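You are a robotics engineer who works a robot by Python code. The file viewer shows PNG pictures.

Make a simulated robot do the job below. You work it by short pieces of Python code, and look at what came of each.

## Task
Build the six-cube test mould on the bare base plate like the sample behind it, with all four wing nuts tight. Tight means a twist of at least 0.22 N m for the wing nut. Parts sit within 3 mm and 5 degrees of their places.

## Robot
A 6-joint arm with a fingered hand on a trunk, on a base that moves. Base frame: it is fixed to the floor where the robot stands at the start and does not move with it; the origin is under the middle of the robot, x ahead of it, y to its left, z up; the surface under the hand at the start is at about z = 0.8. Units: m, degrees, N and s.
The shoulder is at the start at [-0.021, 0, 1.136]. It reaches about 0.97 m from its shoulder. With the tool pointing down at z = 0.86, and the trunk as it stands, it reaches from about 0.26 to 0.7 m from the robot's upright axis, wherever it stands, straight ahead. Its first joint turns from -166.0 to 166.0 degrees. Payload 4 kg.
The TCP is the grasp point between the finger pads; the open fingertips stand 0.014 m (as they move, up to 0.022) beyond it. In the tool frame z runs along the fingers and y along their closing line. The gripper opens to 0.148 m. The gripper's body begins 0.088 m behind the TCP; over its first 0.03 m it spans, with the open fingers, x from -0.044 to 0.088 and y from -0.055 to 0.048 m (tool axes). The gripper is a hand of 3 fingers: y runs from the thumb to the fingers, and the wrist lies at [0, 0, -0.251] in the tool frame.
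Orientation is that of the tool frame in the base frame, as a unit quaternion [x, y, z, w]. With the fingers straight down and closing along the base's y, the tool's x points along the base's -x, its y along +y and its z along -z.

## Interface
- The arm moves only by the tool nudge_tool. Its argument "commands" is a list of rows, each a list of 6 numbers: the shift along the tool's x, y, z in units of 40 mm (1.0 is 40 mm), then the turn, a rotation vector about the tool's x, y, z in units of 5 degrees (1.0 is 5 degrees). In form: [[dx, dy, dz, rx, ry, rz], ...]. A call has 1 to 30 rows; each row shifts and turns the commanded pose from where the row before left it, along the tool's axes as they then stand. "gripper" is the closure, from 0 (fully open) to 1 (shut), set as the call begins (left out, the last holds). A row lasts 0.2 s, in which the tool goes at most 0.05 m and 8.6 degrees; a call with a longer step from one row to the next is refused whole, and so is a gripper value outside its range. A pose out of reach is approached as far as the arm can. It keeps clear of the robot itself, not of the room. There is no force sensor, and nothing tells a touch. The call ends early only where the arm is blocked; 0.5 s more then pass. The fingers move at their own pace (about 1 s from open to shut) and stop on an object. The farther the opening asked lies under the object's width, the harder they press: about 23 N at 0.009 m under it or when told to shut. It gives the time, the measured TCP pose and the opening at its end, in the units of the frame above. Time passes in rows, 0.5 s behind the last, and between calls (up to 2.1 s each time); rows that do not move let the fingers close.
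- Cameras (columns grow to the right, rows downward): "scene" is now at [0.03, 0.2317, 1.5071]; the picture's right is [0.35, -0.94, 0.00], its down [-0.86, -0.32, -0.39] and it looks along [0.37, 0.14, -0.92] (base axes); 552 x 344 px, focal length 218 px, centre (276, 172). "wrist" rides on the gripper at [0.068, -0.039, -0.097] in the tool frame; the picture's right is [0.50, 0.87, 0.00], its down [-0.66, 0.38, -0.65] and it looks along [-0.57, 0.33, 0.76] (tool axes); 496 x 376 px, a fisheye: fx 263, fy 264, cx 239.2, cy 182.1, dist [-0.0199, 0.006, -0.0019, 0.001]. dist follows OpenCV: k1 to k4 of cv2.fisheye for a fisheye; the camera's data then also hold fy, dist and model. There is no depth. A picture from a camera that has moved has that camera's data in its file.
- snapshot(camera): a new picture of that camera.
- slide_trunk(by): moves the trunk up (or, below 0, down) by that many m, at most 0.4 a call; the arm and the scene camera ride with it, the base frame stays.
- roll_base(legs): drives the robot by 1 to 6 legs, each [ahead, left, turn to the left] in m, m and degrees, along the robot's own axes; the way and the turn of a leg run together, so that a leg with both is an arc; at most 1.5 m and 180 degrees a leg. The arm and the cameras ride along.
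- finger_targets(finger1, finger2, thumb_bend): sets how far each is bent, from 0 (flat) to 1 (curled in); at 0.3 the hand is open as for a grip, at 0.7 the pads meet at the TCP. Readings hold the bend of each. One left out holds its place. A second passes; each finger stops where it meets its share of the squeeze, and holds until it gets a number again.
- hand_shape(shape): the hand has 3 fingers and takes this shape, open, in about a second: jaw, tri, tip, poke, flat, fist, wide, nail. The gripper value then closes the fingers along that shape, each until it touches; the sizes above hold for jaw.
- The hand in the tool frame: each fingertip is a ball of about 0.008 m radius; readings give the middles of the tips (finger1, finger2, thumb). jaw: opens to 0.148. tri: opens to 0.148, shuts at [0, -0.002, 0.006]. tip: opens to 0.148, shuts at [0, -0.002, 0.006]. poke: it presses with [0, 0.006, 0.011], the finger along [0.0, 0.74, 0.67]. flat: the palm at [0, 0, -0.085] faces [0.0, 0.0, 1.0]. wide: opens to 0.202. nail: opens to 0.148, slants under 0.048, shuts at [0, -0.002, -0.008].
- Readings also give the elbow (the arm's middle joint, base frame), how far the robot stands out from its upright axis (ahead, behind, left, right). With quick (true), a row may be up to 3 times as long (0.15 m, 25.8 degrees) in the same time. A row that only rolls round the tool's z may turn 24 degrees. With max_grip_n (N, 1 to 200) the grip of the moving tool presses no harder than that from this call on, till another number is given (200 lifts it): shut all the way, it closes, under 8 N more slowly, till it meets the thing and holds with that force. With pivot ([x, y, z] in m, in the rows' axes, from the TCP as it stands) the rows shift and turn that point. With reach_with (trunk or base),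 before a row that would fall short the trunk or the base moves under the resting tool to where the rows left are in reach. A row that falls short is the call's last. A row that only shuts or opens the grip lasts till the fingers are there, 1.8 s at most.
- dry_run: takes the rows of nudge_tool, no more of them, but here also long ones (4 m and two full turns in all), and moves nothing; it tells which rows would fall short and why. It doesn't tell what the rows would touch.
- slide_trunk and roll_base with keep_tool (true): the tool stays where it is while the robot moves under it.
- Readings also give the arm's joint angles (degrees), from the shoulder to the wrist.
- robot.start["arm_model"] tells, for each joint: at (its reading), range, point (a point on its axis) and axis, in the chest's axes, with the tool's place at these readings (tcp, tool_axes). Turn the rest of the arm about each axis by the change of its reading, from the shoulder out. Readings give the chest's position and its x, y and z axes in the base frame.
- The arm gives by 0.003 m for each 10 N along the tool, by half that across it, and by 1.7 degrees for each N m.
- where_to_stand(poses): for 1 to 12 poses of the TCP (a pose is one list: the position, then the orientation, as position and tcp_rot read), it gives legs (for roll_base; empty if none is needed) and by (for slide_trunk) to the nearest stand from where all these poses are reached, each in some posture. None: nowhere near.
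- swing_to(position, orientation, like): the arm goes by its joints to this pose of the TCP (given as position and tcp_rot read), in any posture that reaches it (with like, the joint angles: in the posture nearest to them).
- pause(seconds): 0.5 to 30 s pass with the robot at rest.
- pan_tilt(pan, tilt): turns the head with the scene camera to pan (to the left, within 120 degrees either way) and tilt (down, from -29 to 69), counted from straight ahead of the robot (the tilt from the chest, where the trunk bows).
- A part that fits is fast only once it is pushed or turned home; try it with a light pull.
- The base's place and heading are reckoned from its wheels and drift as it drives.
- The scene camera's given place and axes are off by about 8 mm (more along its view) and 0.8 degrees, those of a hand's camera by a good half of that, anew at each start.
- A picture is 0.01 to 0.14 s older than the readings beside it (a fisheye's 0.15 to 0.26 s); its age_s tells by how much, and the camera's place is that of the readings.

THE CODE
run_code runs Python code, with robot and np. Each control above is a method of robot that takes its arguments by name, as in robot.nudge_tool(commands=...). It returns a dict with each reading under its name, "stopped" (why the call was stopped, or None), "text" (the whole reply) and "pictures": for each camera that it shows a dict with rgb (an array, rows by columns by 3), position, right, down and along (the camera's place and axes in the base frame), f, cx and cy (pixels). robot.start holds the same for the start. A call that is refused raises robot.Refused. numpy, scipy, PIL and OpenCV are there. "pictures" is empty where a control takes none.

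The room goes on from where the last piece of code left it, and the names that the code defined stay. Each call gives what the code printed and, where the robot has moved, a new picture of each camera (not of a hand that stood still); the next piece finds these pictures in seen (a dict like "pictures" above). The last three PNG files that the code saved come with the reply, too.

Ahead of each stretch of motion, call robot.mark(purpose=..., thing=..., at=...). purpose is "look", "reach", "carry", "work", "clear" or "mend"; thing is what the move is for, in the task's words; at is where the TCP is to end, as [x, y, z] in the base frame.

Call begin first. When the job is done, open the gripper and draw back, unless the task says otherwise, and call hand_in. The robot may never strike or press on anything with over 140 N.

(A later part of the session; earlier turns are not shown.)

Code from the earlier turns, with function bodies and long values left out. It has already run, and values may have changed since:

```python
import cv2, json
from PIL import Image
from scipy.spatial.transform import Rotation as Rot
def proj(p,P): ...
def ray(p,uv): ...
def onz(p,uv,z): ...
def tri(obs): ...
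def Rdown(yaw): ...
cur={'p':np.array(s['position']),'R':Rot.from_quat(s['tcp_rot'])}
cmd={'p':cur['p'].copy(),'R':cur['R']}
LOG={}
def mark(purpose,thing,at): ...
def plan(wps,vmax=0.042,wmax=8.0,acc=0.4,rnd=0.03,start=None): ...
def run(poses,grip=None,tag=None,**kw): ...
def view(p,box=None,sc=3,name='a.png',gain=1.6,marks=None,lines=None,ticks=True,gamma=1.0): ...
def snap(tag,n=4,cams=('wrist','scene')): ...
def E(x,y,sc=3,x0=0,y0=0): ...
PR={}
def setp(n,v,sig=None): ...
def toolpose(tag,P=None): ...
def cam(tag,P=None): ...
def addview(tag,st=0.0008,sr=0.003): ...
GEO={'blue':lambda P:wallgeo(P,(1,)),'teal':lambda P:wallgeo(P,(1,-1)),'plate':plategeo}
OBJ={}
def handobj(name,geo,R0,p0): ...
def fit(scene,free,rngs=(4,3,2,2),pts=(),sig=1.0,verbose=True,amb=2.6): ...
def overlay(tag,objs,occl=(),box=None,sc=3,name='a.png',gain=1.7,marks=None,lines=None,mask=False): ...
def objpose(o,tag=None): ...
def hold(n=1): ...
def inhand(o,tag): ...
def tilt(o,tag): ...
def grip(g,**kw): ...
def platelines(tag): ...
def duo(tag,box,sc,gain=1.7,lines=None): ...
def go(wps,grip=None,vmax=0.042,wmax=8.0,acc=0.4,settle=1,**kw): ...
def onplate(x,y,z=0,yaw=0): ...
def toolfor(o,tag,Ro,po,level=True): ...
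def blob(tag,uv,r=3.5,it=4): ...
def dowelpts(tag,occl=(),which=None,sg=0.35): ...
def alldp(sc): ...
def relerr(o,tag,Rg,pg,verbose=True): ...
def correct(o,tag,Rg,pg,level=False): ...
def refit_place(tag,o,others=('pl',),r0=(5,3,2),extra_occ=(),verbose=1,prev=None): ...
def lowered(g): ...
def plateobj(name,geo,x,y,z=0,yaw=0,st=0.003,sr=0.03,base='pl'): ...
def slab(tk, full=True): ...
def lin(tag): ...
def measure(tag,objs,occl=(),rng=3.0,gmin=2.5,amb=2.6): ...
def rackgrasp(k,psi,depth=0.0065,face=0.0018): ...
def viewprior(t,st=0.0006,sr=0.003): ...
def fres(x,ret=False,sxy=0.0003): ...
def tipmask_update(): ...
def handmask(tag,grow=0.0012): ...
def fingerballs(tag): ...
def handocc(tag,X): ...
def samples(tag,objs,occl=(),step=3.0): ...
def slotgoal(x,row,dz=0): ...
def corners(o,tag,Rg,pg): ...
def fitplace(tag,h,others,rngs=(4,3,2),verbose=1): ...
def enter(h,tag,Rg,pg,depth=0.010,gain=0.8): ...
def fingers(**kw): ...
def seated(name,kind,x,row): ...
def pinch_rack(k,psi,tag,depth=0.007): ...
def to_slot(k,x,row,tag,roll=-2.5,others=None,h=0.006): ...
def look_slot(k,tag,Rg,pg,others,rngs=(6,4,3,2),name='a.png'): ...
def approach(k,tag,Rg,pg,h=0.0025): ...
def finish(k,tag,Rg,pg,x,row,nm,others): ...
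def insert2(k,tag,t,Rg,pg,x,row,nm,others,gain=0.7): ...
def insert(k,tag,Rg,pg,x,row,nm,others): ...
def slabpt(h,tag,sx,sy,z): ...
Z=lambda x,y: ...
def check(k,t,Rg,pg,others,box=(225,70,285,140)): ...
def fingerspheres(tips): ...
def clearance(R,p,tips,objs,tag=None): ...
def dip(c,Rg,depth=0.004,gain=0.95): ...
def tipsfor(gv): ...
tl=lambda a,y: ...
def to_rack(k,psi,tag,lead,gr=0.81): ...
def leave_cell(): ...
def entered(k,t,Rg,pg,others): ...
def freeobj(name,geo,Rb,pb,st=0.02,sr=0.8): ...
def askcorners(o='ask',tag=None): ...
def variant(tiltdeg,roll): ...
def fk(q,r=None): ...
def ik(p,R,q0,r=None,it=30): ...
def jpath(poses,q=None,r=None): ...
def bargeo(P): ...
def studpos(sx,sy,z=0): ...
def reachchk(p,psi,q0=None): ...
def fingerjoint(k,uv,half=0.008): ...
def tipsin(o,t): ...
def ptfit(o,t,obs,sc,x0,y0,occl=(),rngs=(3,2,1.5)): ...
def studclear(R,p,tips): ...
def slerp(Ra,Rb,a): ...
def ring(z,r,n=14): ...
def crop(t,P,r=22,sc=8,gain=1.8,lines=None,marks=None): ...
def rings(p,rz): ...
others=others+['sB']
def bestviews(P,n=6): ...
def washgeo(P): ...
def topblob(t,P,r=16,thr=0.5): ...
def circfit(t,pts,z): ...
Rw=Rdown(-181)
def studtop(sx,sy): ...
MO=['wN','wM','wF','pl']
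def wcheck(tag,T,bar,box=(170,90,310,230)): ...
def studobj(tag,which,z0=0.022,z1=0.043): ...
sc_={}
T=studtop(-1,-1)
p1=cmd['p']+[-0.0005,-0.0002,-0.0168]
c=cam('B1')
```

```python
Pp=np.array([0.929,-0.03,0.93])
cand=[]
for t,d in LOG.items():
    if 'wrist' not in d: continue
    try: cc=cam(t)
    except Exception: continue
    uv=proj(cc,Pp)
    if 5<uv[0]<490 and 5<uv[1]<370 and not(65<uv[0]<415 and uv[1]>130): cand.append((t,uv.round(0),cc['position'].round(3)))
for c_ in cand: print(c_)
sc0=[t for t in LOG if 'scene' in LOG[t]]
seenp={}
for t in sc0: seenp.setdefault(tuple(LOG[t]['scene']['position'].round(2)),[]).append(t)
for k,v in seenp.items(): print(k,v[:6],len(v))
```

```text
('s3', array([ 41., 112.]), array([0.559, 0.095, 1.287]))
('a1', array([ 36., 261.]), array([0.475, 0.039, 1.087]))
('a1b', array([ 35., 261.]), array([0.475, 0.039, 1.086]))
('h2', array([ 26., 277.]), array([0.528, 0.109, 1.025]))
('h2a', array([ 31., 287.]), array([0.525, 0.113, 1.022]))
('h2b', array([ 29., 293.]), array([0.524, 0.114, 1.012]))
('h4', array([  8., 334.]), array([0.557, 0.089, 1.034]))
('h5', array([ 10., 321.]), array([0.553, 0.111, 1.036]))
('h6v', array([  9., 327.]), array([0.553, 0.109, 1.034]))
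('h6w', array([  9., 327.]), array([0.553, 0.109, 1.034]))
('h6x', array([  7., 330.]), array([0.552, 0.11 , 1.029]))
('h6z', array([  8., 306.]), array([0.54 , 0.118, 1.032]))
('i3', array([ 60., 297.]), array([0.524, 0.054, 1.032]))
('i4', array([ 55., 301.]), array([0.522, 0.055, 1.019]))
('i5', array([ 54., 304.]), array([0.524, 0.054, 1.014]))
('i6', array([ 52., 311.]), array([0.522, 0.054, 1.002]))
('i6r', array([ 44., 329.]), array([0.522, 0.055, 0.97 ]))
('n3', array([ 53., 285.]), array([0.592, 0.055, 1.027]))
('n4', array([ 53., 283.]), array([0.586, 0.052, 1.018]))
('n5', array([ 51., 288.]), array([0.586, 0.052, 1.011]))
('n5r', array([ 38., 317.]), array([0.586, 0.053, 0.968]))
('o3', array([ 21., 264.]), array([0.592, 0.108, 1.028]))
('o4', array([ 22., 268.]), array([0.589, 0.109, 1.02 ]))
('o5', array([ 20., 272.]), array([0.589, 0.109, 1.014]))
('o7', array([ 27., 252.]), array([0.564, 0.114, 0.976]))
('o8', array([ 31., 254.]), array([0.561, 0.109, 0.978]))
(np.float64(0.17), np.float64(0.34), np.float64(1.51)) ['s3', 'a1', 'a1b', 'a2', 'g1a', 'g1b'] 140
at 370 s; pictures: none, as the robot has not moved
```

```python
def wallview(p,u,vr=(-0.2,0.15),zr=(0.85,1.08),res=0.001,axis=0):
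    vs=np.arange(vr[1],vr[0],-res); zs=np.arange(zr[1],zr[0],-res); Z,V=np.meshgrid(zs,vs,indexing='ij')
    uv=proj(p,np.stack([np.full_like(V,u),V,Z],-1)).astype(np.float32)
    return cv2.remap(p['rgb'].astype(np.float32),uv[...,0],uv[...,1],cv2.INTER_CUBIC)
vs_=[cam(t) for t in('s3','a1','n3','o8','A20','A23')]+[LOG['w1']['scene']]
ims=[np.clip(wallview(p,0.929)*1.5,0,255).astype(np.uint8) for p in vs_]+[np.zeros((230,350,3),np.uint8)]
for im in ims:
    im[::50]=im[::50]//2+100; im[:,::50]=im[:,::50]//2+100
print([i.shape for i in ims])
ims=[i[:230,:350] for i in ims]
Image.fromarray(np.vstack([np.hstack(ims[:4]),np.hstack(ims[4:])])).save('a.png')
```

```text
[(231, 350, 3), (231, 350, 3), (231, 350, 3), (231, 350, 3), (231, 350, 3), (231, 350, 3), (231, 350, 3), (230, 350, 3)]
at 370 s; pictures: a.png
```

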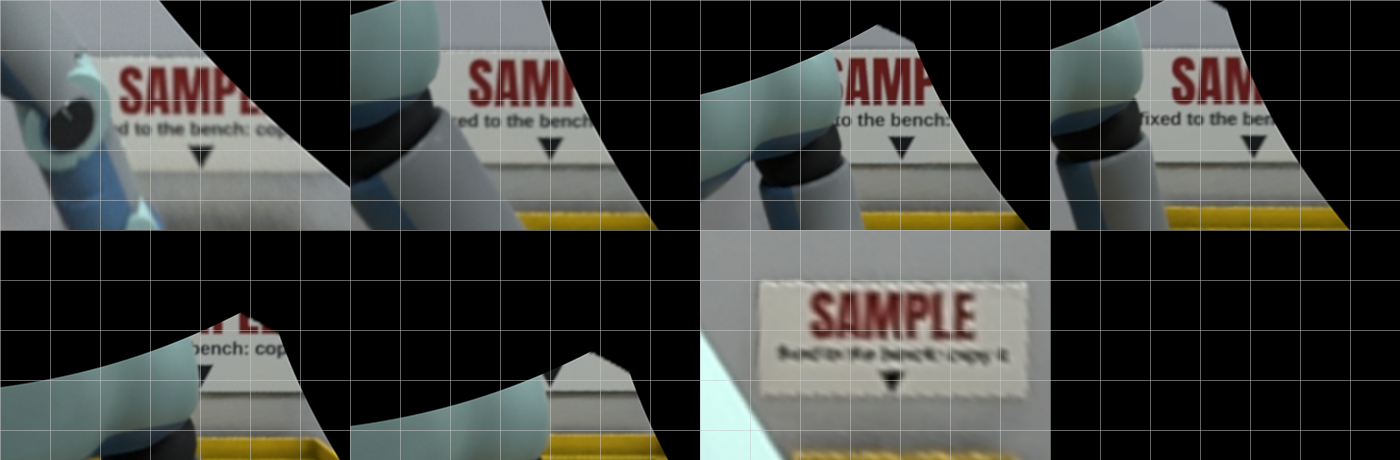

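```python
def lean(R,dirv,deg):
    d=np.array([dirv[0],dirv[1],0.]); d/=np.linalg.norm(d)
    return Rot.from_rotvec(np.cross([0,0,1],d)*np.radians(deg))*R
R2=lean(Rdown(-90),(-1,0),4.5); print(R2.apply([0,0,1]))
W2=np.array([0.871,0.354,0.8])
hov=W2+[-0.0055,0,0.018]
p0=cmd['p'].copy()
ps=plan([(p0+[0,0,0.03],Rw),(p0+[0.004,0.002,0.046],slerp(Rw,R2,0.03)),(np.array([0.66,0.315,0.885]),slerp(Rw,R2,0.3)),(np.array([0.79,0.34,0.872]),slerp(Rw,R2,0.9)),(hov+[-0.012,-0.002,0.025],R2),(hov,R2)],vmax=0.03,wmax=8.2,acc=0.4)
print(len(ps)); print(np.array([p for p,_ in ps]).round(3)); print(jpath(ps)[::3].round(1))
```

```text
[ 0.0785  0.     -0.9969]
17
[[0.599 0.301 0.839]
 [0.6   0.301 0.861]
 [0.613 0.305 0.875]
 [0.631 0.309 0.879]
 [0.649 0.313 0.883]
 [0.667 0.316 0.884]
 [0.685 0.32  0.882]
 [0.703 0.323 0.881]
 [0.722 0.327 0.879]
 [0.74  0.33  0.877]
 [0.759 0.334 0.875]
 [0.777 0.337 0.873]
 [0.797 0.341 0.869]
 [0.823 0.346 0.857]
 [0.848 0.351 0.846]
 [0.861 0.353 0.828]
 [0.866 0.354 0.818]]
[[  1.6  33.6   0.  117.8   0.5  21.7 108.3   0. ]
 [  1.5  30.9   0.  112.   -1.   29.7  95.    0. ]
 [  1.8  35.4   0.  101.1  -2.1  35.1  72.4   0. ]
 [  2.3  41.6   0.   89.   -2.2  39.8  48.7   0. ]
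 [  3.   49.2   0.   74.2  -1.5  45.7  25.5   0. ]
 [  3.6  64.    0.   49.9  -1.   54.8  16.3   0. ]]
at 370 s; pictures: none, as the robot has not moved
```

```python
run(ps[:2])
mark('reach','washer',W2)
run(ps[2:]+[ps[-1]]*2,grip=0.77,max_grip_n=8); print(cur['r']['fingertips'],cur['r']['stands out'])
snap('w6'); addview('w6')
def wloc(tag,P,r=30):
    cs=topblob(tag,np.array(P)*[1,1,0]+[0,0,0.808],r=r,thr=0.62); res=[circfit(tag,c,0.808) for c in cs if len(c)>12]
    print([((c*1000).round(1),round(r_*1000,2)) for c,r_ in res]); return np.r_[res[0][0],0.8]
Wn=wloc('w6',W2)
Rt,pt=toolpose('w6'); print(pt, 'washer in tool',(Rt.T@(Wn-pt)*1000).round(1))
view(cam('w6'),box=(130,60,350,240),sc=4,lines=rings(Wn,[(0.0098,0),(0.0098,0.008)]))
```

```text
t=370.5 stop=None p=[0.6014 0.3007 0.8623] yaw=179.56 err_mm=[ 1.6 -0.6  1.1] err_deg=[-0.2   0.05 -0.08] open=0.0298 bend=[0.66, 0.67, 0.56] j=[1.5, 30.5, 0.0, 117.7, -0.1, 25.0, 108.3]
t=373.9 stop=None p=[0.8658 0.3525 0.8213] yaw=-89.93 err_mm=[ 0.3 -1.5  3.3] err_deg=[-0.38  0.06  0.04] open=0.0333 bend=[0.66, 0.66, 0.54] j=[3.6, 66.1, 0.0, 46.8, -1.2, 55.9, 16.3]
[[0.021, 0.013, -0.0078], [-0.0217, 0.0119, -0.0074], [-0.0012, -0.0259, -0.0083]] [0.744, 0.27, 0.346, 0.26]
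[(array([870.7, 354.8]), np.float64(9.5)), (array([871.2, 355.2]), np.float64(4.48))]
[0.866  0.3542 0.8205] washer in tool [ 0.6  3.1 20.8]
at 374 s; pictures: scene, wrist, a.png
```

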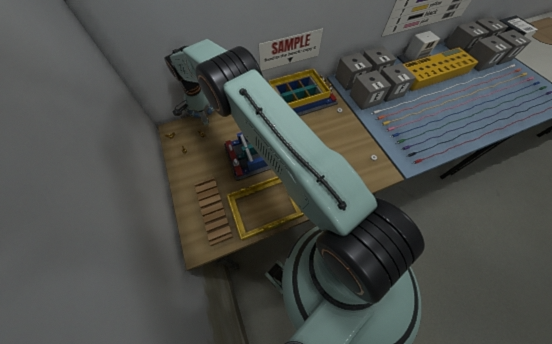

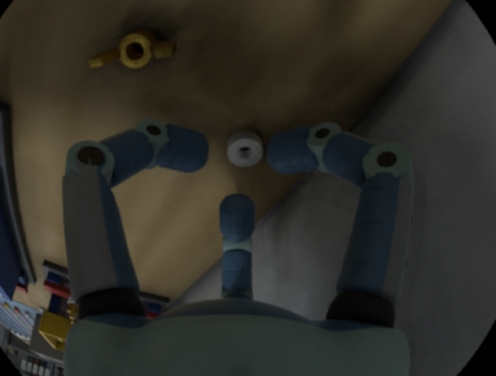

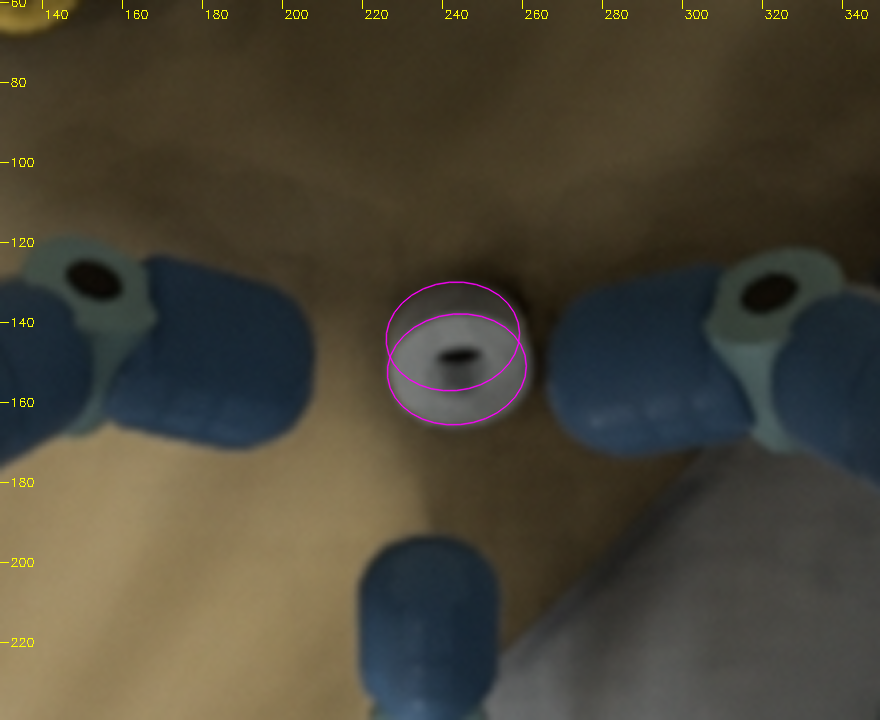

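```python
pd=cmd['p']+[0.0035,0.0005,0]; pd[2]=0.7958
go([(pd,R2)],vmax=0.008,settle=1)
run(hold(8),grip=1.0,max_grip_n=6); print(cur['r']['fingertips'])
T=studtop(-1,1)
mark('carry','washer',T+[0,0,-0.026])
pu=pd+[-0.005,0,0.027]
run(plan([(pu,R2)],vmax=0.008,acc=0.5)+[(pu,R2)]*2); print(cur['r']['fingertips'])
snap('w7'); addview('w7')
def newwasher(tag):
    handobj('hw','wash',np.diag([-1.,1,-1]),[0,0,0])
    for k,x in zip('xyz',(0,-0.0003,-0.0005)): setp('hw_t'+k,x,0.001); setp('hw_r'+k,0,0.08)
    fit({tag:(['hw'],[])},['hw_'],rngs=(6,4,3,2))
    tilt('hw',tag); tipsin('hw',tag)
    overlay(tag,['hw'],box=(190,130,290,210),sc=9,gain=2.2)
newwasher('w7')
```

```text
t=375.2 stop=None p=[0.8697 0.3533 0.8009] yaw=-89.85 err_mm=[ 0.7 -1.2  5.1] err_deg=[-0.22  0.04  0.14] open=0.0339 bend=[0.66, 0.66, 0.54] j=[3.6, 69.4, 0.0, 43.3, -1.2, 56.2, 16.2]
t=378.0 stop=None p=[0.8699 0.3538 0.7993] yaw=-89.93 err_mm=[ 0.9 -0.7  3.5] err_deg=[-0.22  0.04  0.05] open=0.0165 bend=[0.72, 0.71, 0.59] j=[3.6, 69.5, 0.0, 43.4, -1.2, 55.9, 16.3]
[[0.0132, 0.0072, -0.0081], [-0.014, 0.008, -0.0087], [0.0, -0.0168, -0.0097]]
t=379.5 stop=None p=[0.8644 0.3539 0.8243] yaw=-89.93 err_mm=[ 0.4 -0.6  1.5] err_deg=[-0.22  0.04  0.05] open=0.0165 bend=[0.72, 0.71, 0.58] j=[3.5, 65.2, 0.0, 48.0, -1.3, 55.6, 16.4]
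[[0.0132, 0.0072, -0.0081], [-0.014, 0.008, -0.0087], [0.0, -0.0168, -0.0097]]
w7/hw n=26 mad=0.17; 
hw_tx=-0.59(0.63), hw_rx=5.07(2.03), hw_ty=-0.40(0.44), hw_ry=3.81(1.78), hw_tz=-0.75(0.73), hw_rz=-0.15(4.42)
hw world p [864.3 354.  825.7] yaw,pitch,roll [-89.54   3.53  -0.48] in hand [-0.6 -0.4 -0.7]
tips in object frame [array([-14.3,   7. ,   7.1]), array([12.8,  7.6,  9.5]), array([ -1.2, -17.1,   7.4])]
at 380 s; pictures: scene, wrist, a.png
```

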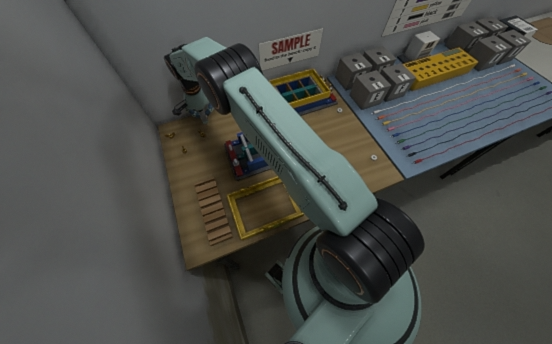

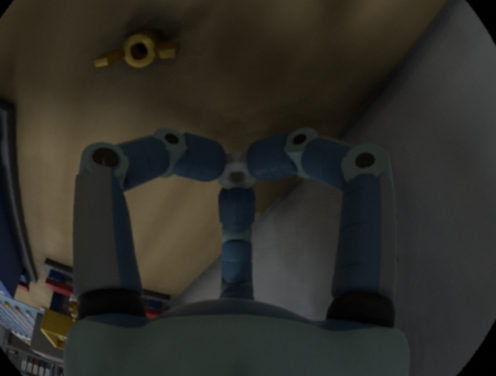

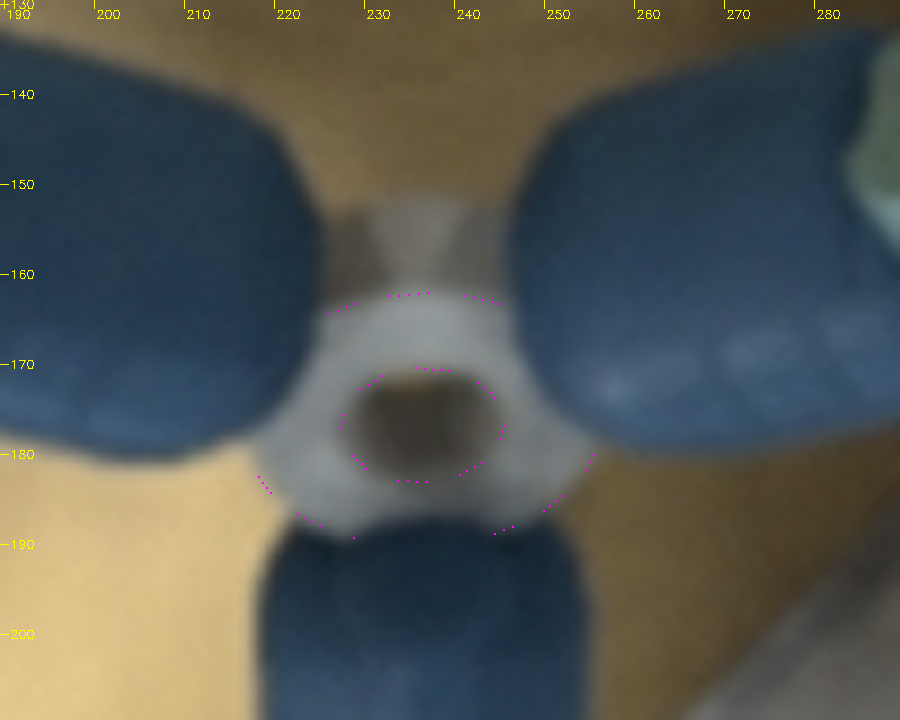

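```python
Rr,pr=inhand('hw','w7')
Rp=Rot.from_euler('z',29,degrees=True)*R2*Rot.from_rotvec([0,np.radians(-1.5),0])
print('washer axis',(Rp.as_matrix()@Rr)[:,2].round(3), 'was',(R2.as_matrix()@Rr)[:,2].round(3))
pfin=T+[0,0,-0.026]-Rp.apply(pr)
for tips in (cur['r']['fingertips'],[[0.021,0.012,-0.008],[-0.021,0.012,-0.008],[0,-0.023,-0.008]]):
    c=clearance(Rp.as_matrix(),pfin,tips,others); print({k:v for k,v in c.items() if v<12 and k[0]!='sB'})
tg=T+[0,0,0.004]-Rp.apply(pr)-np.array([0.0016,0.0004,0.0022])
ps=plan([(cmd['p']+[-0.022,-0.006,0.03],slerp(R2,Rp,0.1)),(np.array([0.78,0.332,0.876]),slerp(R2,Rp,0.5)),(tg+[0.012,0.003,0.012],Rp),(tg,Rp)],vmax=0.026,acc=0.35)
run(ps+[ps[-1]]*2); print(cur['r']['fingertips'])
for k in 'xyz': setp('hw_t'+k,PR['hw_t'+k],0.0005); setp('hw_r'+k,PR['hw_r'+k],0.02)
d=wcheck('w8',T,'sB')
```

```text
washer axis [ 0.028 -0.03   0.999] was [ 0.01  -0.066  0.998]
{('wM', 2): np.float64(4.6), ('wF', 1): np.float64(6.3)}
{('wM', 2): np.float64(2.9), ('wF', 1): np.float64(3.5)}
t=382.2 stop=None p=[0.6692 0.2974 0.859 ] yaw=-60.91 err_mm=[ 3.  -2.7  2.2] err_deg=[-0.05 -0.21  0.07] open=0.0168 bend=[0.72, 0.71, 0.58] j=[3.8, 34.8, 0.0, 109.0, 0.0, 24.5, -13.5]
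[[0.012, 0.0069, -0.0077], [-0.0141, 0.0071, -0.0094], [0.0, -0.0168, -0.0097]]
w8/wN n=160 mad=0.38; w8/wM n=178 mad=0.42; w8/wF n=98 mad=0.37; w8/pl n=101 mad=0.67; w8/sB n=147 mad=0.23; 
w8/hw n=26 mad=0.20; 
washer - stud top (mm) [ 0.69 -0.59  3.35] in hand [-0.51 -0.36 -0.68]
at 382 s; pictures: scene, wrist, a.png
```

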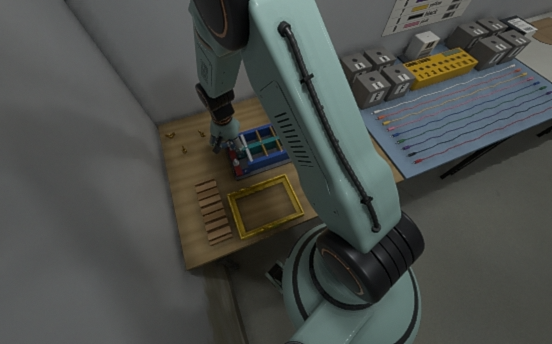

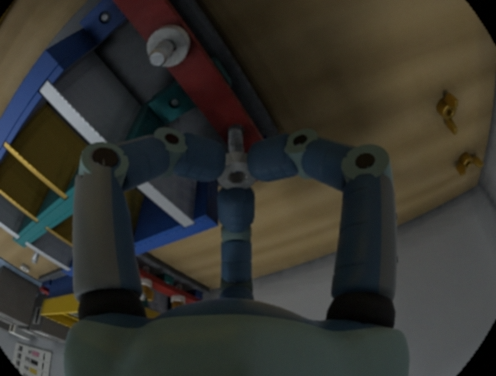

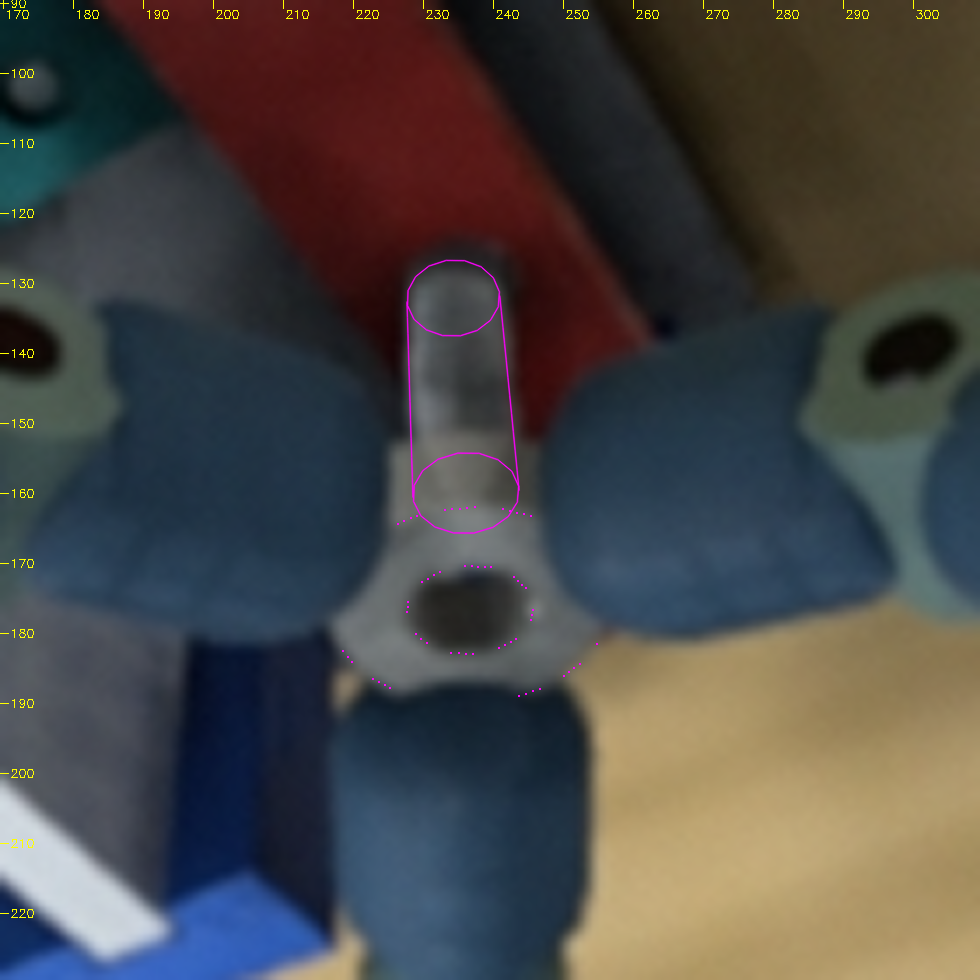

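```python
def thread_on(d,depth=0.0115):
    R=cmd['R']; p1=cmd['p']+[-d[0]*0.9,-d[1]*0.9,-min(0.0015,max(0,d[2]-0.002))]; pe=p1+[0,0,-depth+0.0015]
    run([(p1,R),(p1+[0,0,-0.001],R)]+plan([(pe,R)],vmax=0.003,acc=1,start=(p1+[0,0,-0.001],R))+[(pe,R)]*2); print(cur['r']['fingertips'])
thread_on(d)
d=wcheck('w9',T,'sB')
```

```text
t=383.7 stop=None p=[0.6669 0.3006 0.8472] yaw=-60.91 err_mm=[ 1.3 -0.1  1.8] err_deg=[-0.05 -0.21  0.07] open=0.0163 bend=[0.72, 0.71, 0.58] j=[3.7, 36.1, 0.0, 108.9, -0.1, 23.2, -13.3]
[[0.013, 0.0065, -0.0077], [-0.0132, 0.0074, -0.0081], [0.0, -0.0168, -0.0097]]
w9/wN n=153 mad=0.29; w9/wM n=172 mad=0.41; w9/wF n=91 mad=0.29; w9/pl n=81 mad=0.68; w9/sB n=179 mad=0.34; 
w9/hw n=26 mad=0.39; 
washer - stud top (mm) [-0.19  0.31 -8.25] in hand [-0.38 -0.45 -0.54]
at 384 s; pictures: scene, wrist, a.png
```

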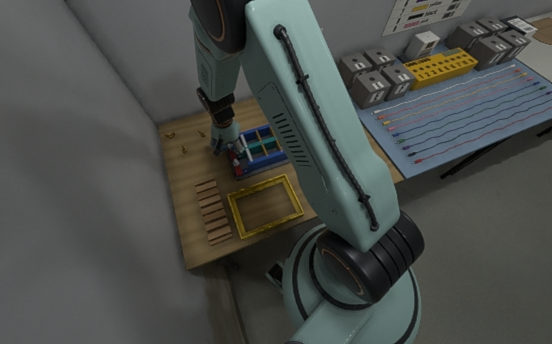

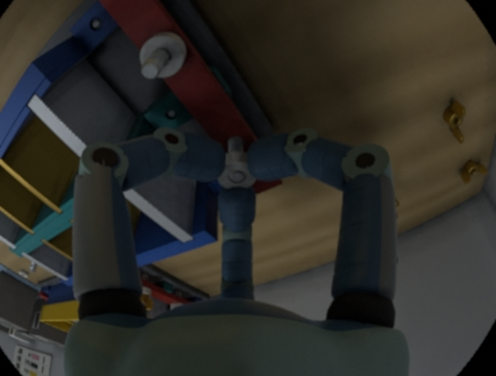

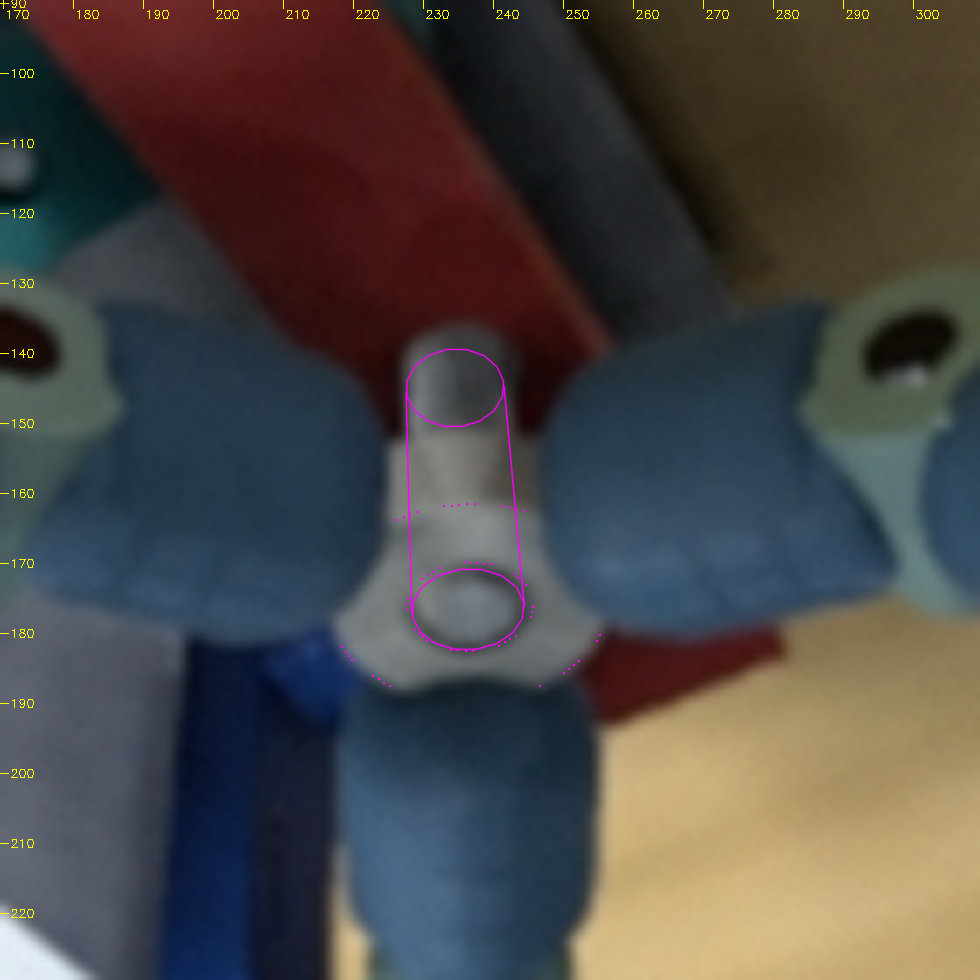

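```python
p1=cmd['p']+[0.0001,-0.0001,-0.0158]
go([(p1,cmd['R'])],vmax=0.006,settle=0)
mark('clear','washer',p1+[0,0,0.04])
run(hold(4),grip=0.82); print(cur['r']['fingertips'])
snap('w10'); addview('w10'); fit({'w10':(MO+['sB'],others)},['w10_'],verbose=1)
view(cam('w10'),box=(170,90,310,230),sc=6,gain=2,lines=rings(T*[1,1,0]+[0,0,0.8296],[(0.0098,0),(0.0098,0.008)]))
P3=np.array([0.80,0.383,0.81])
ts=['B3','B4','B6','B7','w6','w7','w1','w2','A19','A17','m5r','A14']
Image.fromarray(np.vstack([np.hstack([crop(t,P3,r=50,sc=4,gain=2) for t in ts[i:i+4]]) for i in(0,4,8)])).save('b.png')
```

```text
t=385.2 stop=None p=[0.6663 0.2996 0.8313] yaw=-60.91 err_mm=[ 0.7 -1.   1.7] err_deg=[-0.05 -0.21  0.07] open=0.0163 bend=[0.72, 0.71, 0.58] j=[3.6, 38.0, 0.0, 108.7, -0.1, 21.5, -13.1]
t=386.7 stop=None p=[0.6667 0.2994 0.8316] yaw=-60.91 err_mm=[ 1.1 -1.2  2. ] err_deg=[-0.05 -0.21  0.07] open=0.0262 bend=[0.68, 0.68, 0.56] j=[3.7, 38.0, 0.0, 108.7, -0.1, 21.6, -13.2]
[[0.0181, 0.0098, -0.0076], [-0.019, 0.0111, -0.0075], [-0.0005, -0.021, -0.0074]]
w10/wN n=131 mad=0.29; w10/wM n=145 mad=0.50; w10/wF n=124 mad=0.21; w10/pl n=84 mad=0.58; w10/sB n=182 mad=0.36;
at 387 s; pictures: scene, wrist, a.png, b.png
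```

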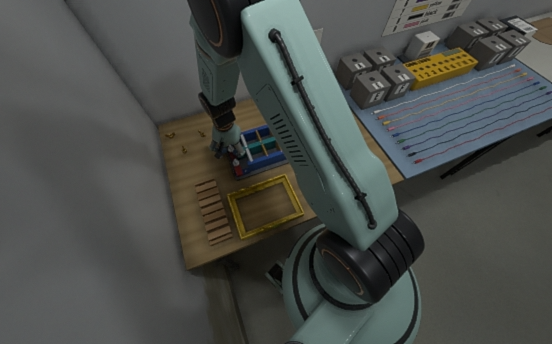

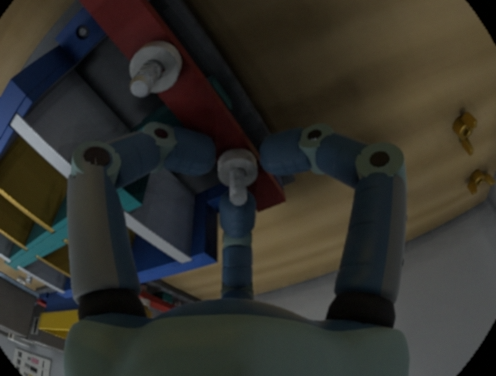

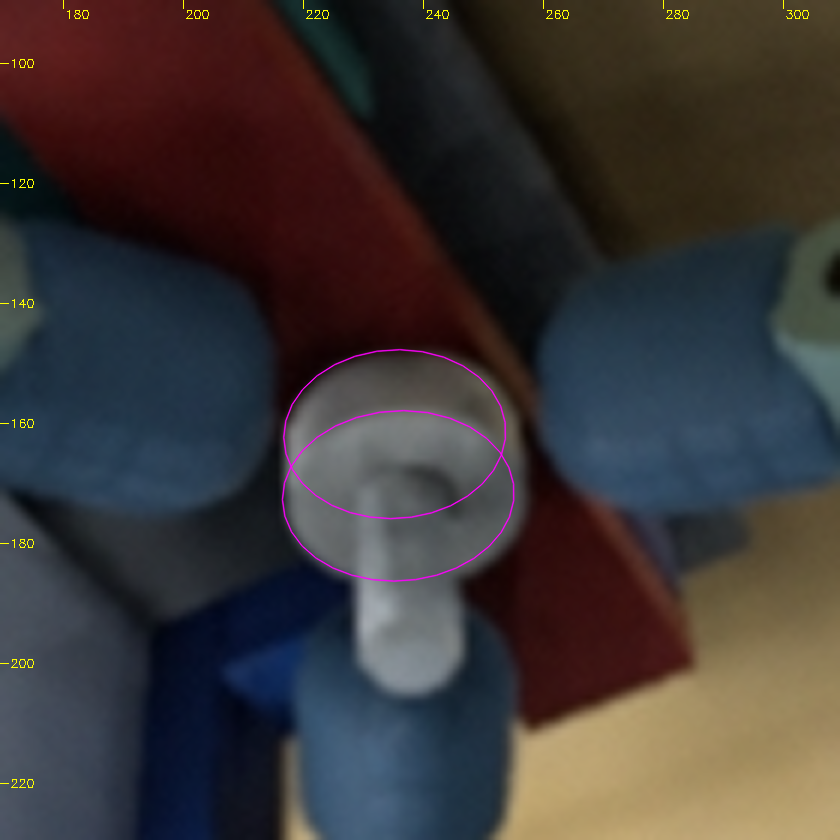

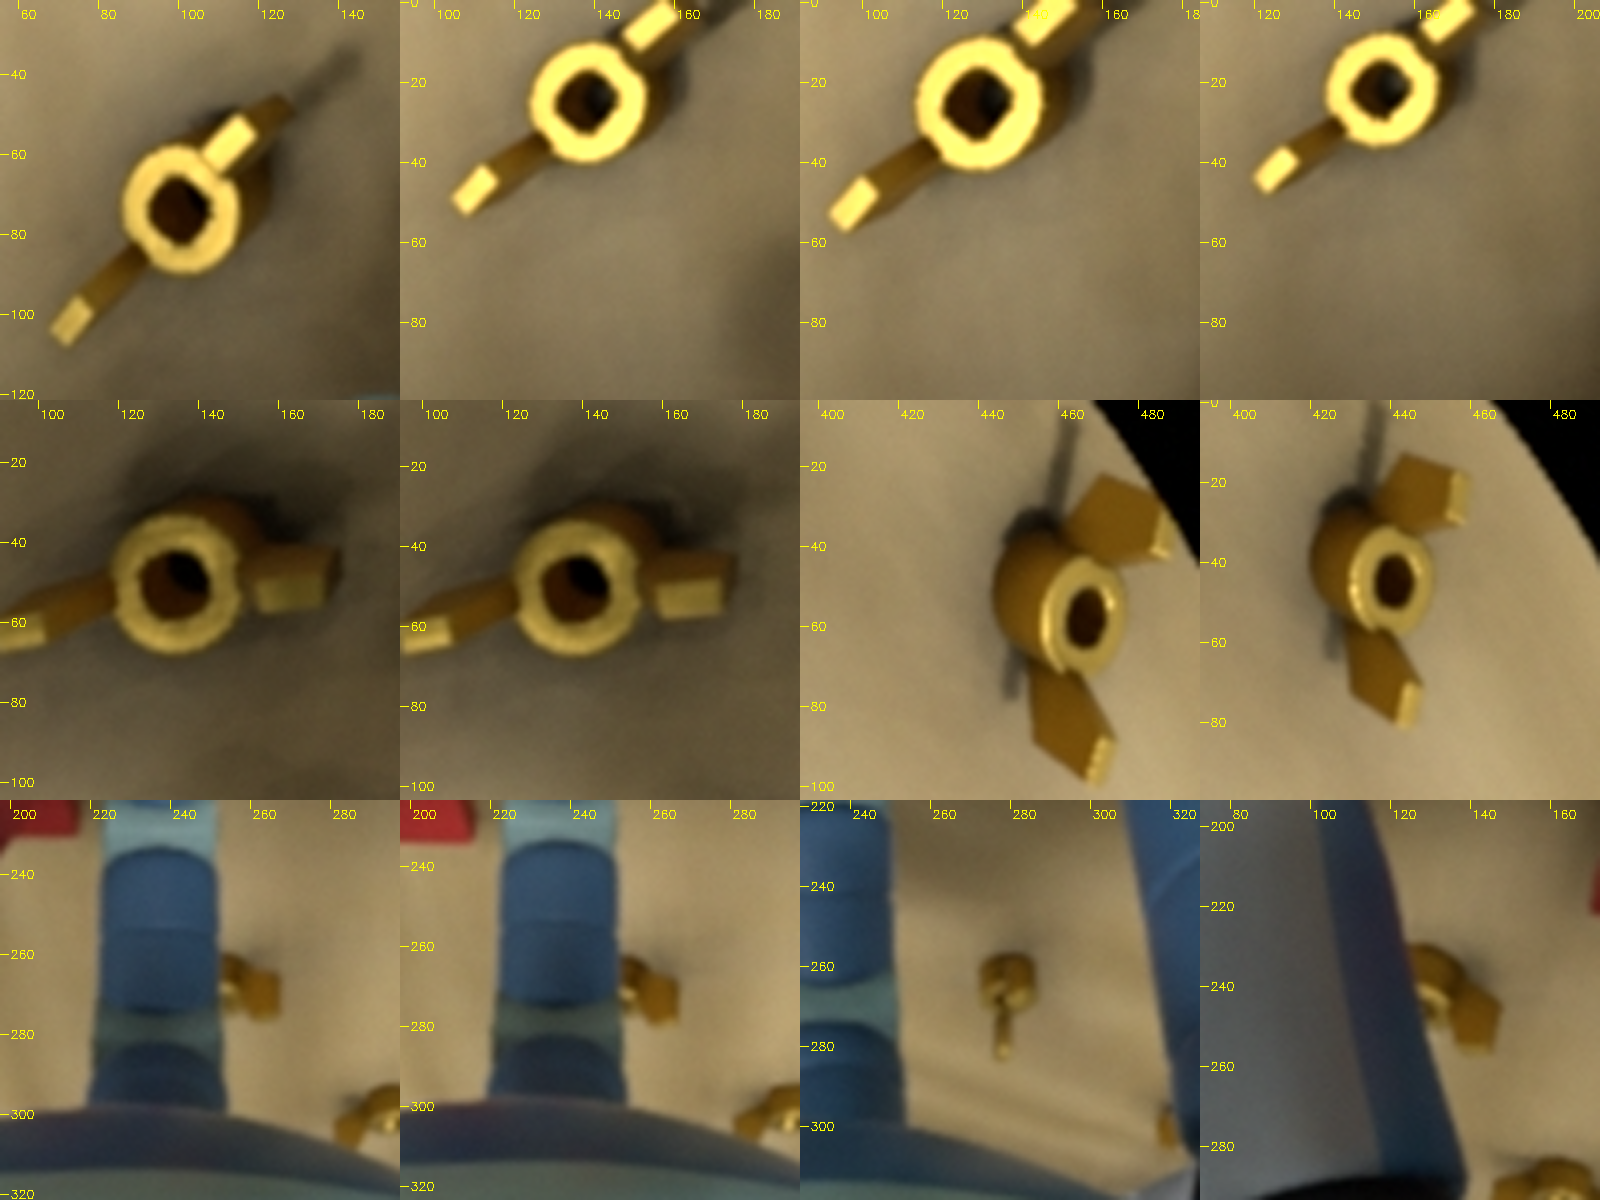

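```python
view(cam('w2'),box=(410,5,470,90),sc=12,gain=2.2,name='a.png')
view(cam('B3'),box=(60,35,140,115),sc=12,gain=1.6,name='b.png')
view(cam('w7'),box=(85,15,185,85),sc=10,gain=2.4,name='c.png')
```

```text
at 387 s; pictures: a.png, b.png, c.png
```

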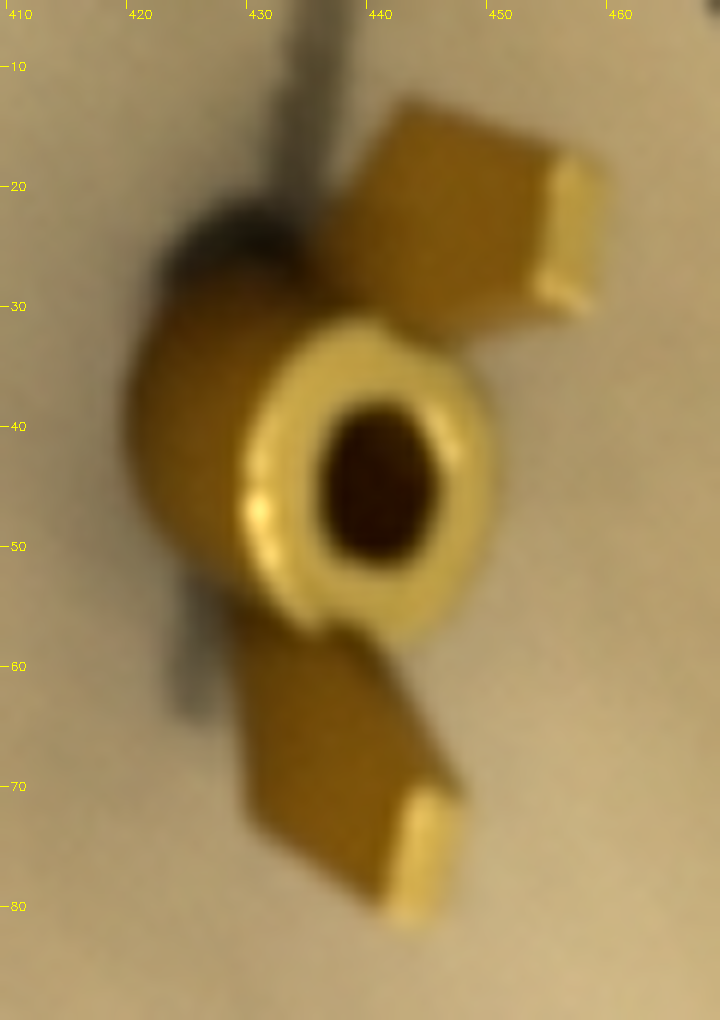

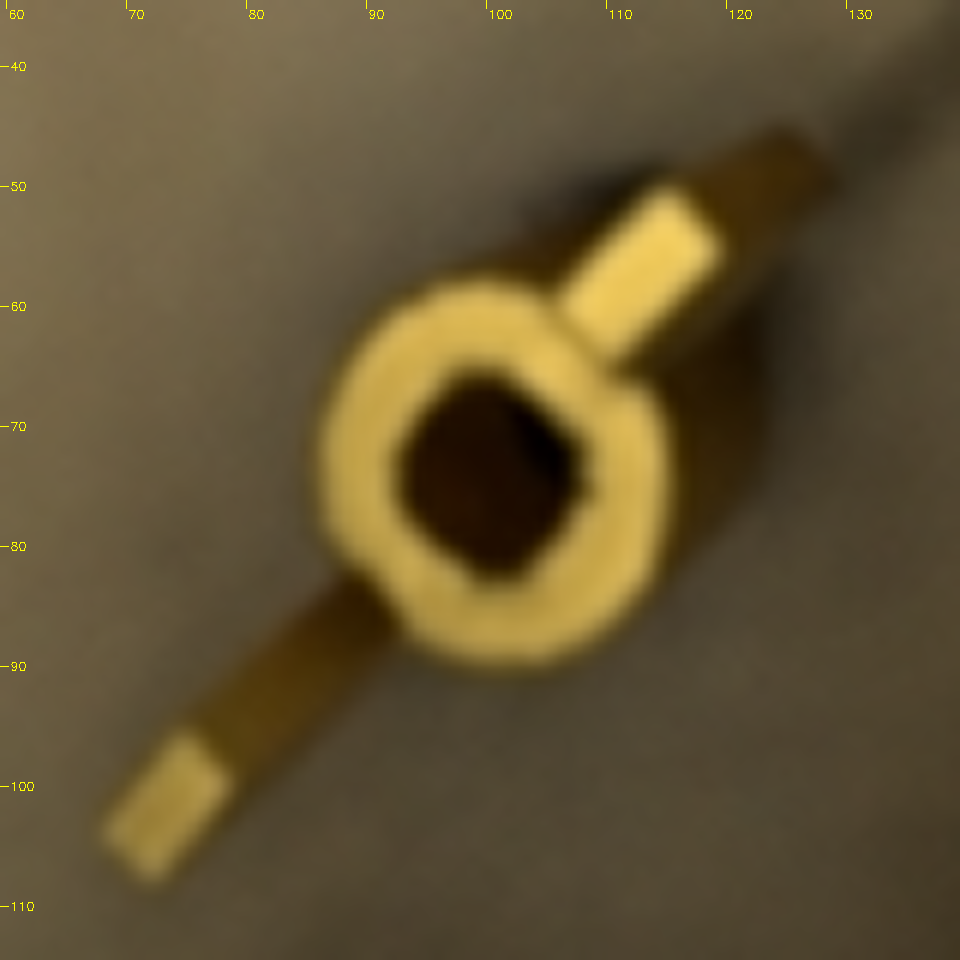

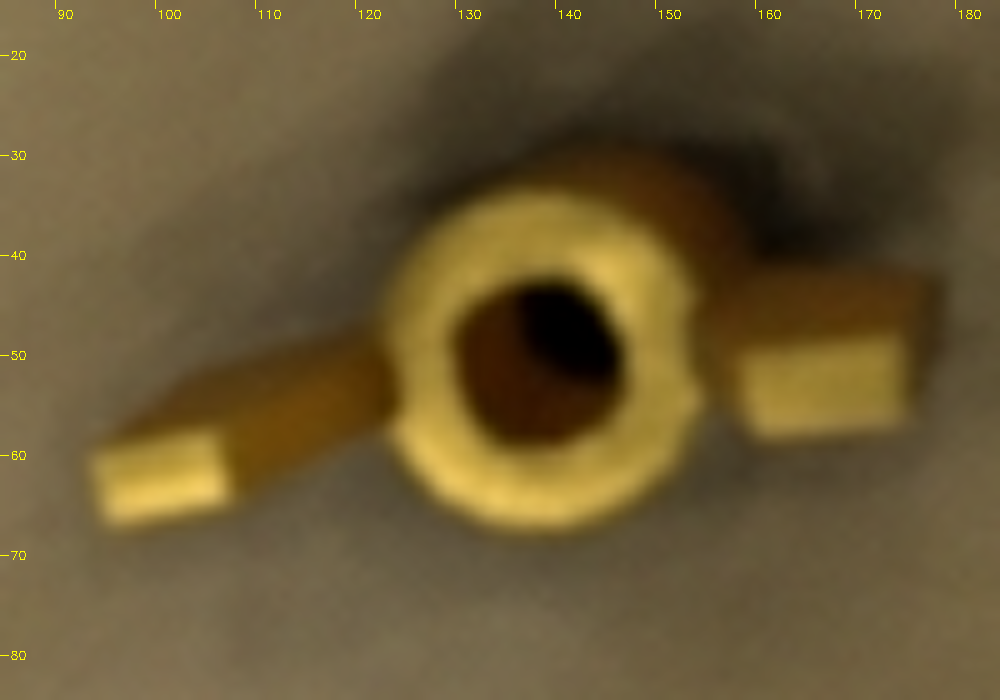

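```python
a=lambda x,y:E(x,y,12,410,5); b=lambda x,y:E(x,y,12,60,35); c_=lambda x,y:E(x,y,10,85,15)
ca,cb,cc_=cam('w2'),cam('B3'),cam('w7')
H,res=tri([(ca,a(374,485)),(cb,b(493,472)),(cc_,c_(540,361))]); print('hub top',(H*1000).round(1),np.round(res,1))
# wing tops
A1_,res=tri([(ca,a(570,232)),(cb,b(638,276)),(cc_,c_(826,387))]); print('wing far top',(A1_*1000).round(1),np.round(res,1))
A2_,res=tri([(ca,a(426,858)),(cb,b(168,808)),(cc_,c_(161,478))]); print('wing near top',(A2_*1000).round(1),np.round(res,1))
ax=(A1_-A2_); ax[2]=0; L=np.linalg.norm(ax); ax/=L; print('yaw',np.degrees(np.arctan2(ax[1],ax[0])),'half',L*500)
nrm=np.cross([0,0,1],ax); ctr=(A1_+A2_)/2
def onplane(c,uv,off):
    d=ray(c,np.array(uv)); t=((ctr+nrm*off-c['position'])@nrm)/(d@nrm); X=c['position']+d*t; return np.round([(X-ctr)@ax*1000,(X[2]-0.8)*1000],1)
s=np.sign((ca['position']-ctr)@nrm)*0.0016
for nm,uv in (('outer corner',a(402,93)),('top outer',a(550,148)),('top inner',a(533,292)),('root low',a(305,250)),('outer corner2',a(245,822)),('top outer2',a(382,918)),('top inner2',a(410,785)),('root2',a(225,610))): print(nm,onplane(ca,uv,s))
pts=onz(cc_,np.array([c_(540,187),c_(540,535),c_(540,275),c_(540,450)]),H[2]); print('hub dia',np.linalg.norm(pts[0]-pts[1])*1000,'bore',np.linalg.norm(pts[2]-pts[3])*1000)
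pts=onz(cc_,np.array([c_(822,342),c_(828,434),c_(745,392),c_(908,382)]),A1_[2]); print('wing t',np.linalg.norm(pts[0]-pts[1])*1000,'top len',np.linalg.norm(pts[2]-pts[3])*1000)
```

```text
hub top [796.3 382.7 809.8] [[-0.6 -0.8]
 [-0.6  0.3]
 [-0.1  1. ]]
wing far top [809.8 390.3 819.6] [[-0.5 -1. ]
 [-0.5  0.3]
 [-0.5  0.8]]
wing near top [782.8 374.9 819.9] [[-0.5 -0.5]
 [-0.5 -0. ]
 [-0.   1. ]]
yaw 29.468741871972217 half 15.55609914413076
outer corner [18.9  8.7]
top outer [18.5 19.6]
top inner [11.7 20.2]
root low [9.7 3.5]
outer corner2 [-18.9   8.6]
top outer2 [-19.1  20.3]
top inner2 [-12.6  19.7]
root2 [-9.6  3.1]
hub dia 17.565131977219988 bore 8.823353309193553
wing t 4.2261221851333834 top len 7.096203309441354
at 387 s; pictures: none, as the robot has not moved
```

```python
W3=np.array([0.6993,-0.1875,0.8]); R3=Rdown(-90); R0_=cmd['R']
hov=W3+[-0.0015,0.0,0.020]
p0=cmd['p'].copy()
ps=plan([(p0+[0,0,0.03],R0_),(p0+[0.0,-0.004,0.05],slerp(R0_,R3,0.03)),(np.array([0.668,0.24,0.897]),slerp(R0_,R3,0.2)),(np.array([0.675,0.0,0.897]),slerp(R0_,R3,0.8)),(np.array([0.690,-0.14,0.87]),R3),(hov+[-0.002,0.008,0.02],R3),(hov,R3)],vmax=0.042,wmax=8.2,acc=0.33)
print(len(ps)); print(np.array([p for p,_ in ps]).round(3)); print(jpath(ps)[::3].round(1))
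```

```text
16
[[ 0.666  0.301  0.843]
 [ 0.666  0.299  0.869]
 [ 0.667  0.268  0.888]
 [ 0.668  0.229  0.897]
 [ 0.669  0.189  0.897]
 [ 0.671  0.148  0.897]
 [ 0.672  0.108  0.897]
 [ 0.673  0.067  0.897]
 [ 0.674  0.027  0.897]
 [ 0.676 -0.013  0.894]
 [ 0.681 -0.053  0.887]
 [ 0.685 -0.092  0.879]
 [ 0.689 -0.132  0.872]
 [ 0.694 -0.165  0.851]
 [ 0.697 -0.183  0.832]
 [ 0.698 -0.188  0.82 ]]
[[  3.5  36.6   0.  109.   -0.1  22.7 -13.    0. ]
 [ 12.   29.4   0.  110.9   2.9  29.2 -17.4   0. ]
 [ 26.6  30.9   0.  109.    6.6  31.9 -26.2   0. ]
 [ 39.8  36.    0.  100.5   7.7  37.6 -31.6   0. ]
 [ 50.   46.8   0.   84.2   7.6  44.7 -36.2   0. ]
 [ 53.6  57.4   0.   72.3   7.7  46.4 -39.3   0. ]]
at 387 s; pictures: none, as the robot has not moved
```

```python
run(ps[:2])
mark('reach','washer',W3)
run(ps[2:]+[ps[-1]]*2,grip=0.77,max_grip_n=8); print(cur['r']['fingertips'])
snap('w11'); addview('w11')
Wn=wloc('w11',W3)
Rt,pt=toolpose('w11'); print(pt, 'washer in tool',(Rt.T@(Wn-pt)*1000).round(1))
view(cam('w11'),box=(130,60,350,240),sc=4,lines=rings(Wn,[(0.0098,0),(0.0098,0.008)]))
```

```text
t=387.6 stop=None p=[0.6658 0.2977 0.8723] yaw=-61.33 err_mm=[ 0.1 -0.8  2.8] err_deg=[-0.07 -0.12  0.09] open=0.0263 bend=[0.68, 0.68, 0.56] j=[3.9, 32.8, 0.0, 109.7, 0.0, 25.7, -13.0]
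t=390.9 stop=None p=[ 0.6991 -0.1885  0.8231] yaw=-89.78 err_mm=[ 1.3 -1.   3.1] err_deg=[0.   0.   0.22] open=0.0327 bend=[0.66, 0.65, 0.54] j=[53.6, 57.4, 0.0, 71.6, 7.6, 47.1, -39.4]
[[0.021, 0.0125, -0.0079], [-0.0215, 0.0118, -0.0087], [0.0004, -0.0255, -0.0084]]
[(array([ 699.1, -186.9]), np.float64(9.57)), (array([ 699.5, -186.8]), np.float64(4.83))]
[ 0.6985 -0.1872  0.8215] washer in tool [ 0.3  0.7 21.5]
at 391 s; pictures: scene, wrist, a.png
```

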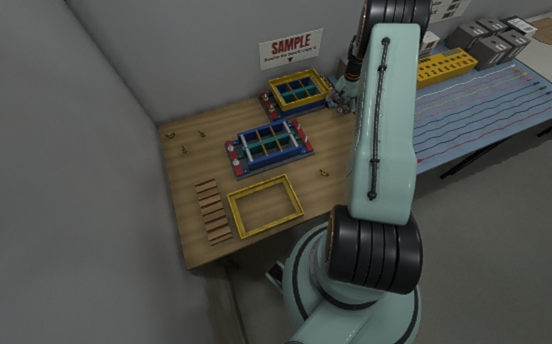

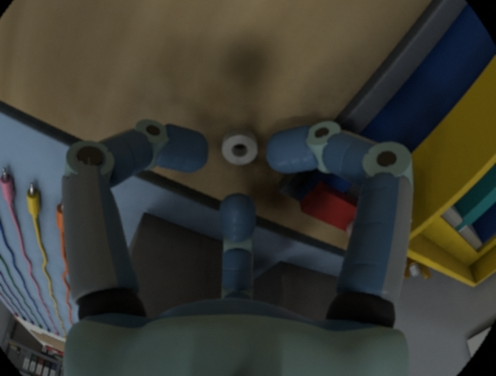

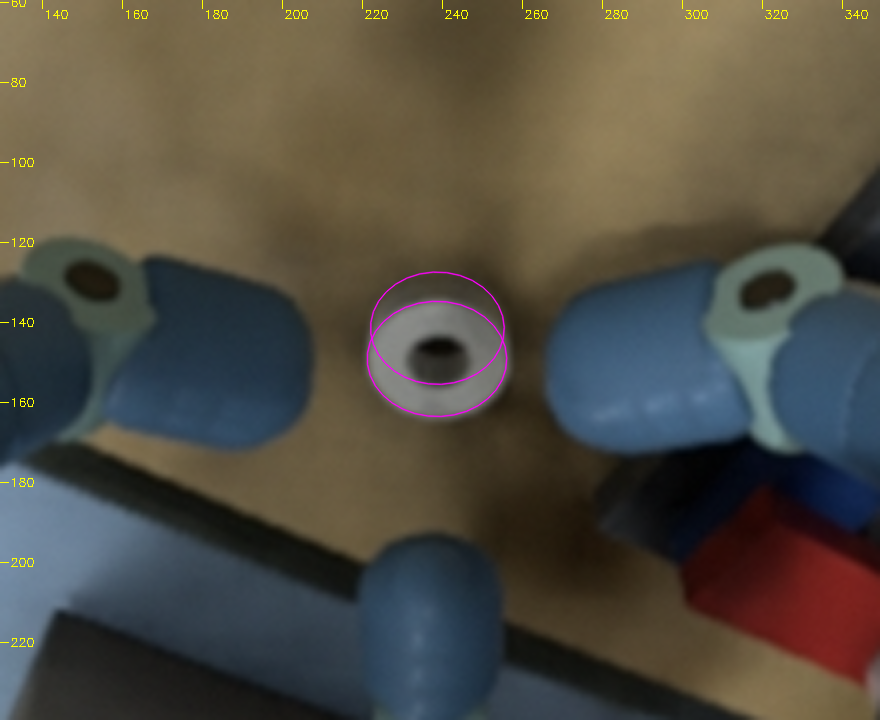

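```python
c=cam('w11'); print(onz(c,np.array([[150,172.],[300,232],[146,212.],[215,235]]),0.8).round(3))
print(onz(LOG['w10']['scene'],np.array([[357,109.],[340,88]]),0.8).round(3))
```

```text
[[ 0.659 -0.236  0.8  ]
 [ 0.786 -0.235  0.8  ]
 [ 0.668 -0.277  0.8  ]
 [ 0.727 -0.274  0.8  ]]
[[ 0.674 -0.257  0.8  ]
 [ 0.816 -0.256  0.8  ]]
at 391 s; pictures: none, as the robot has not moved
```

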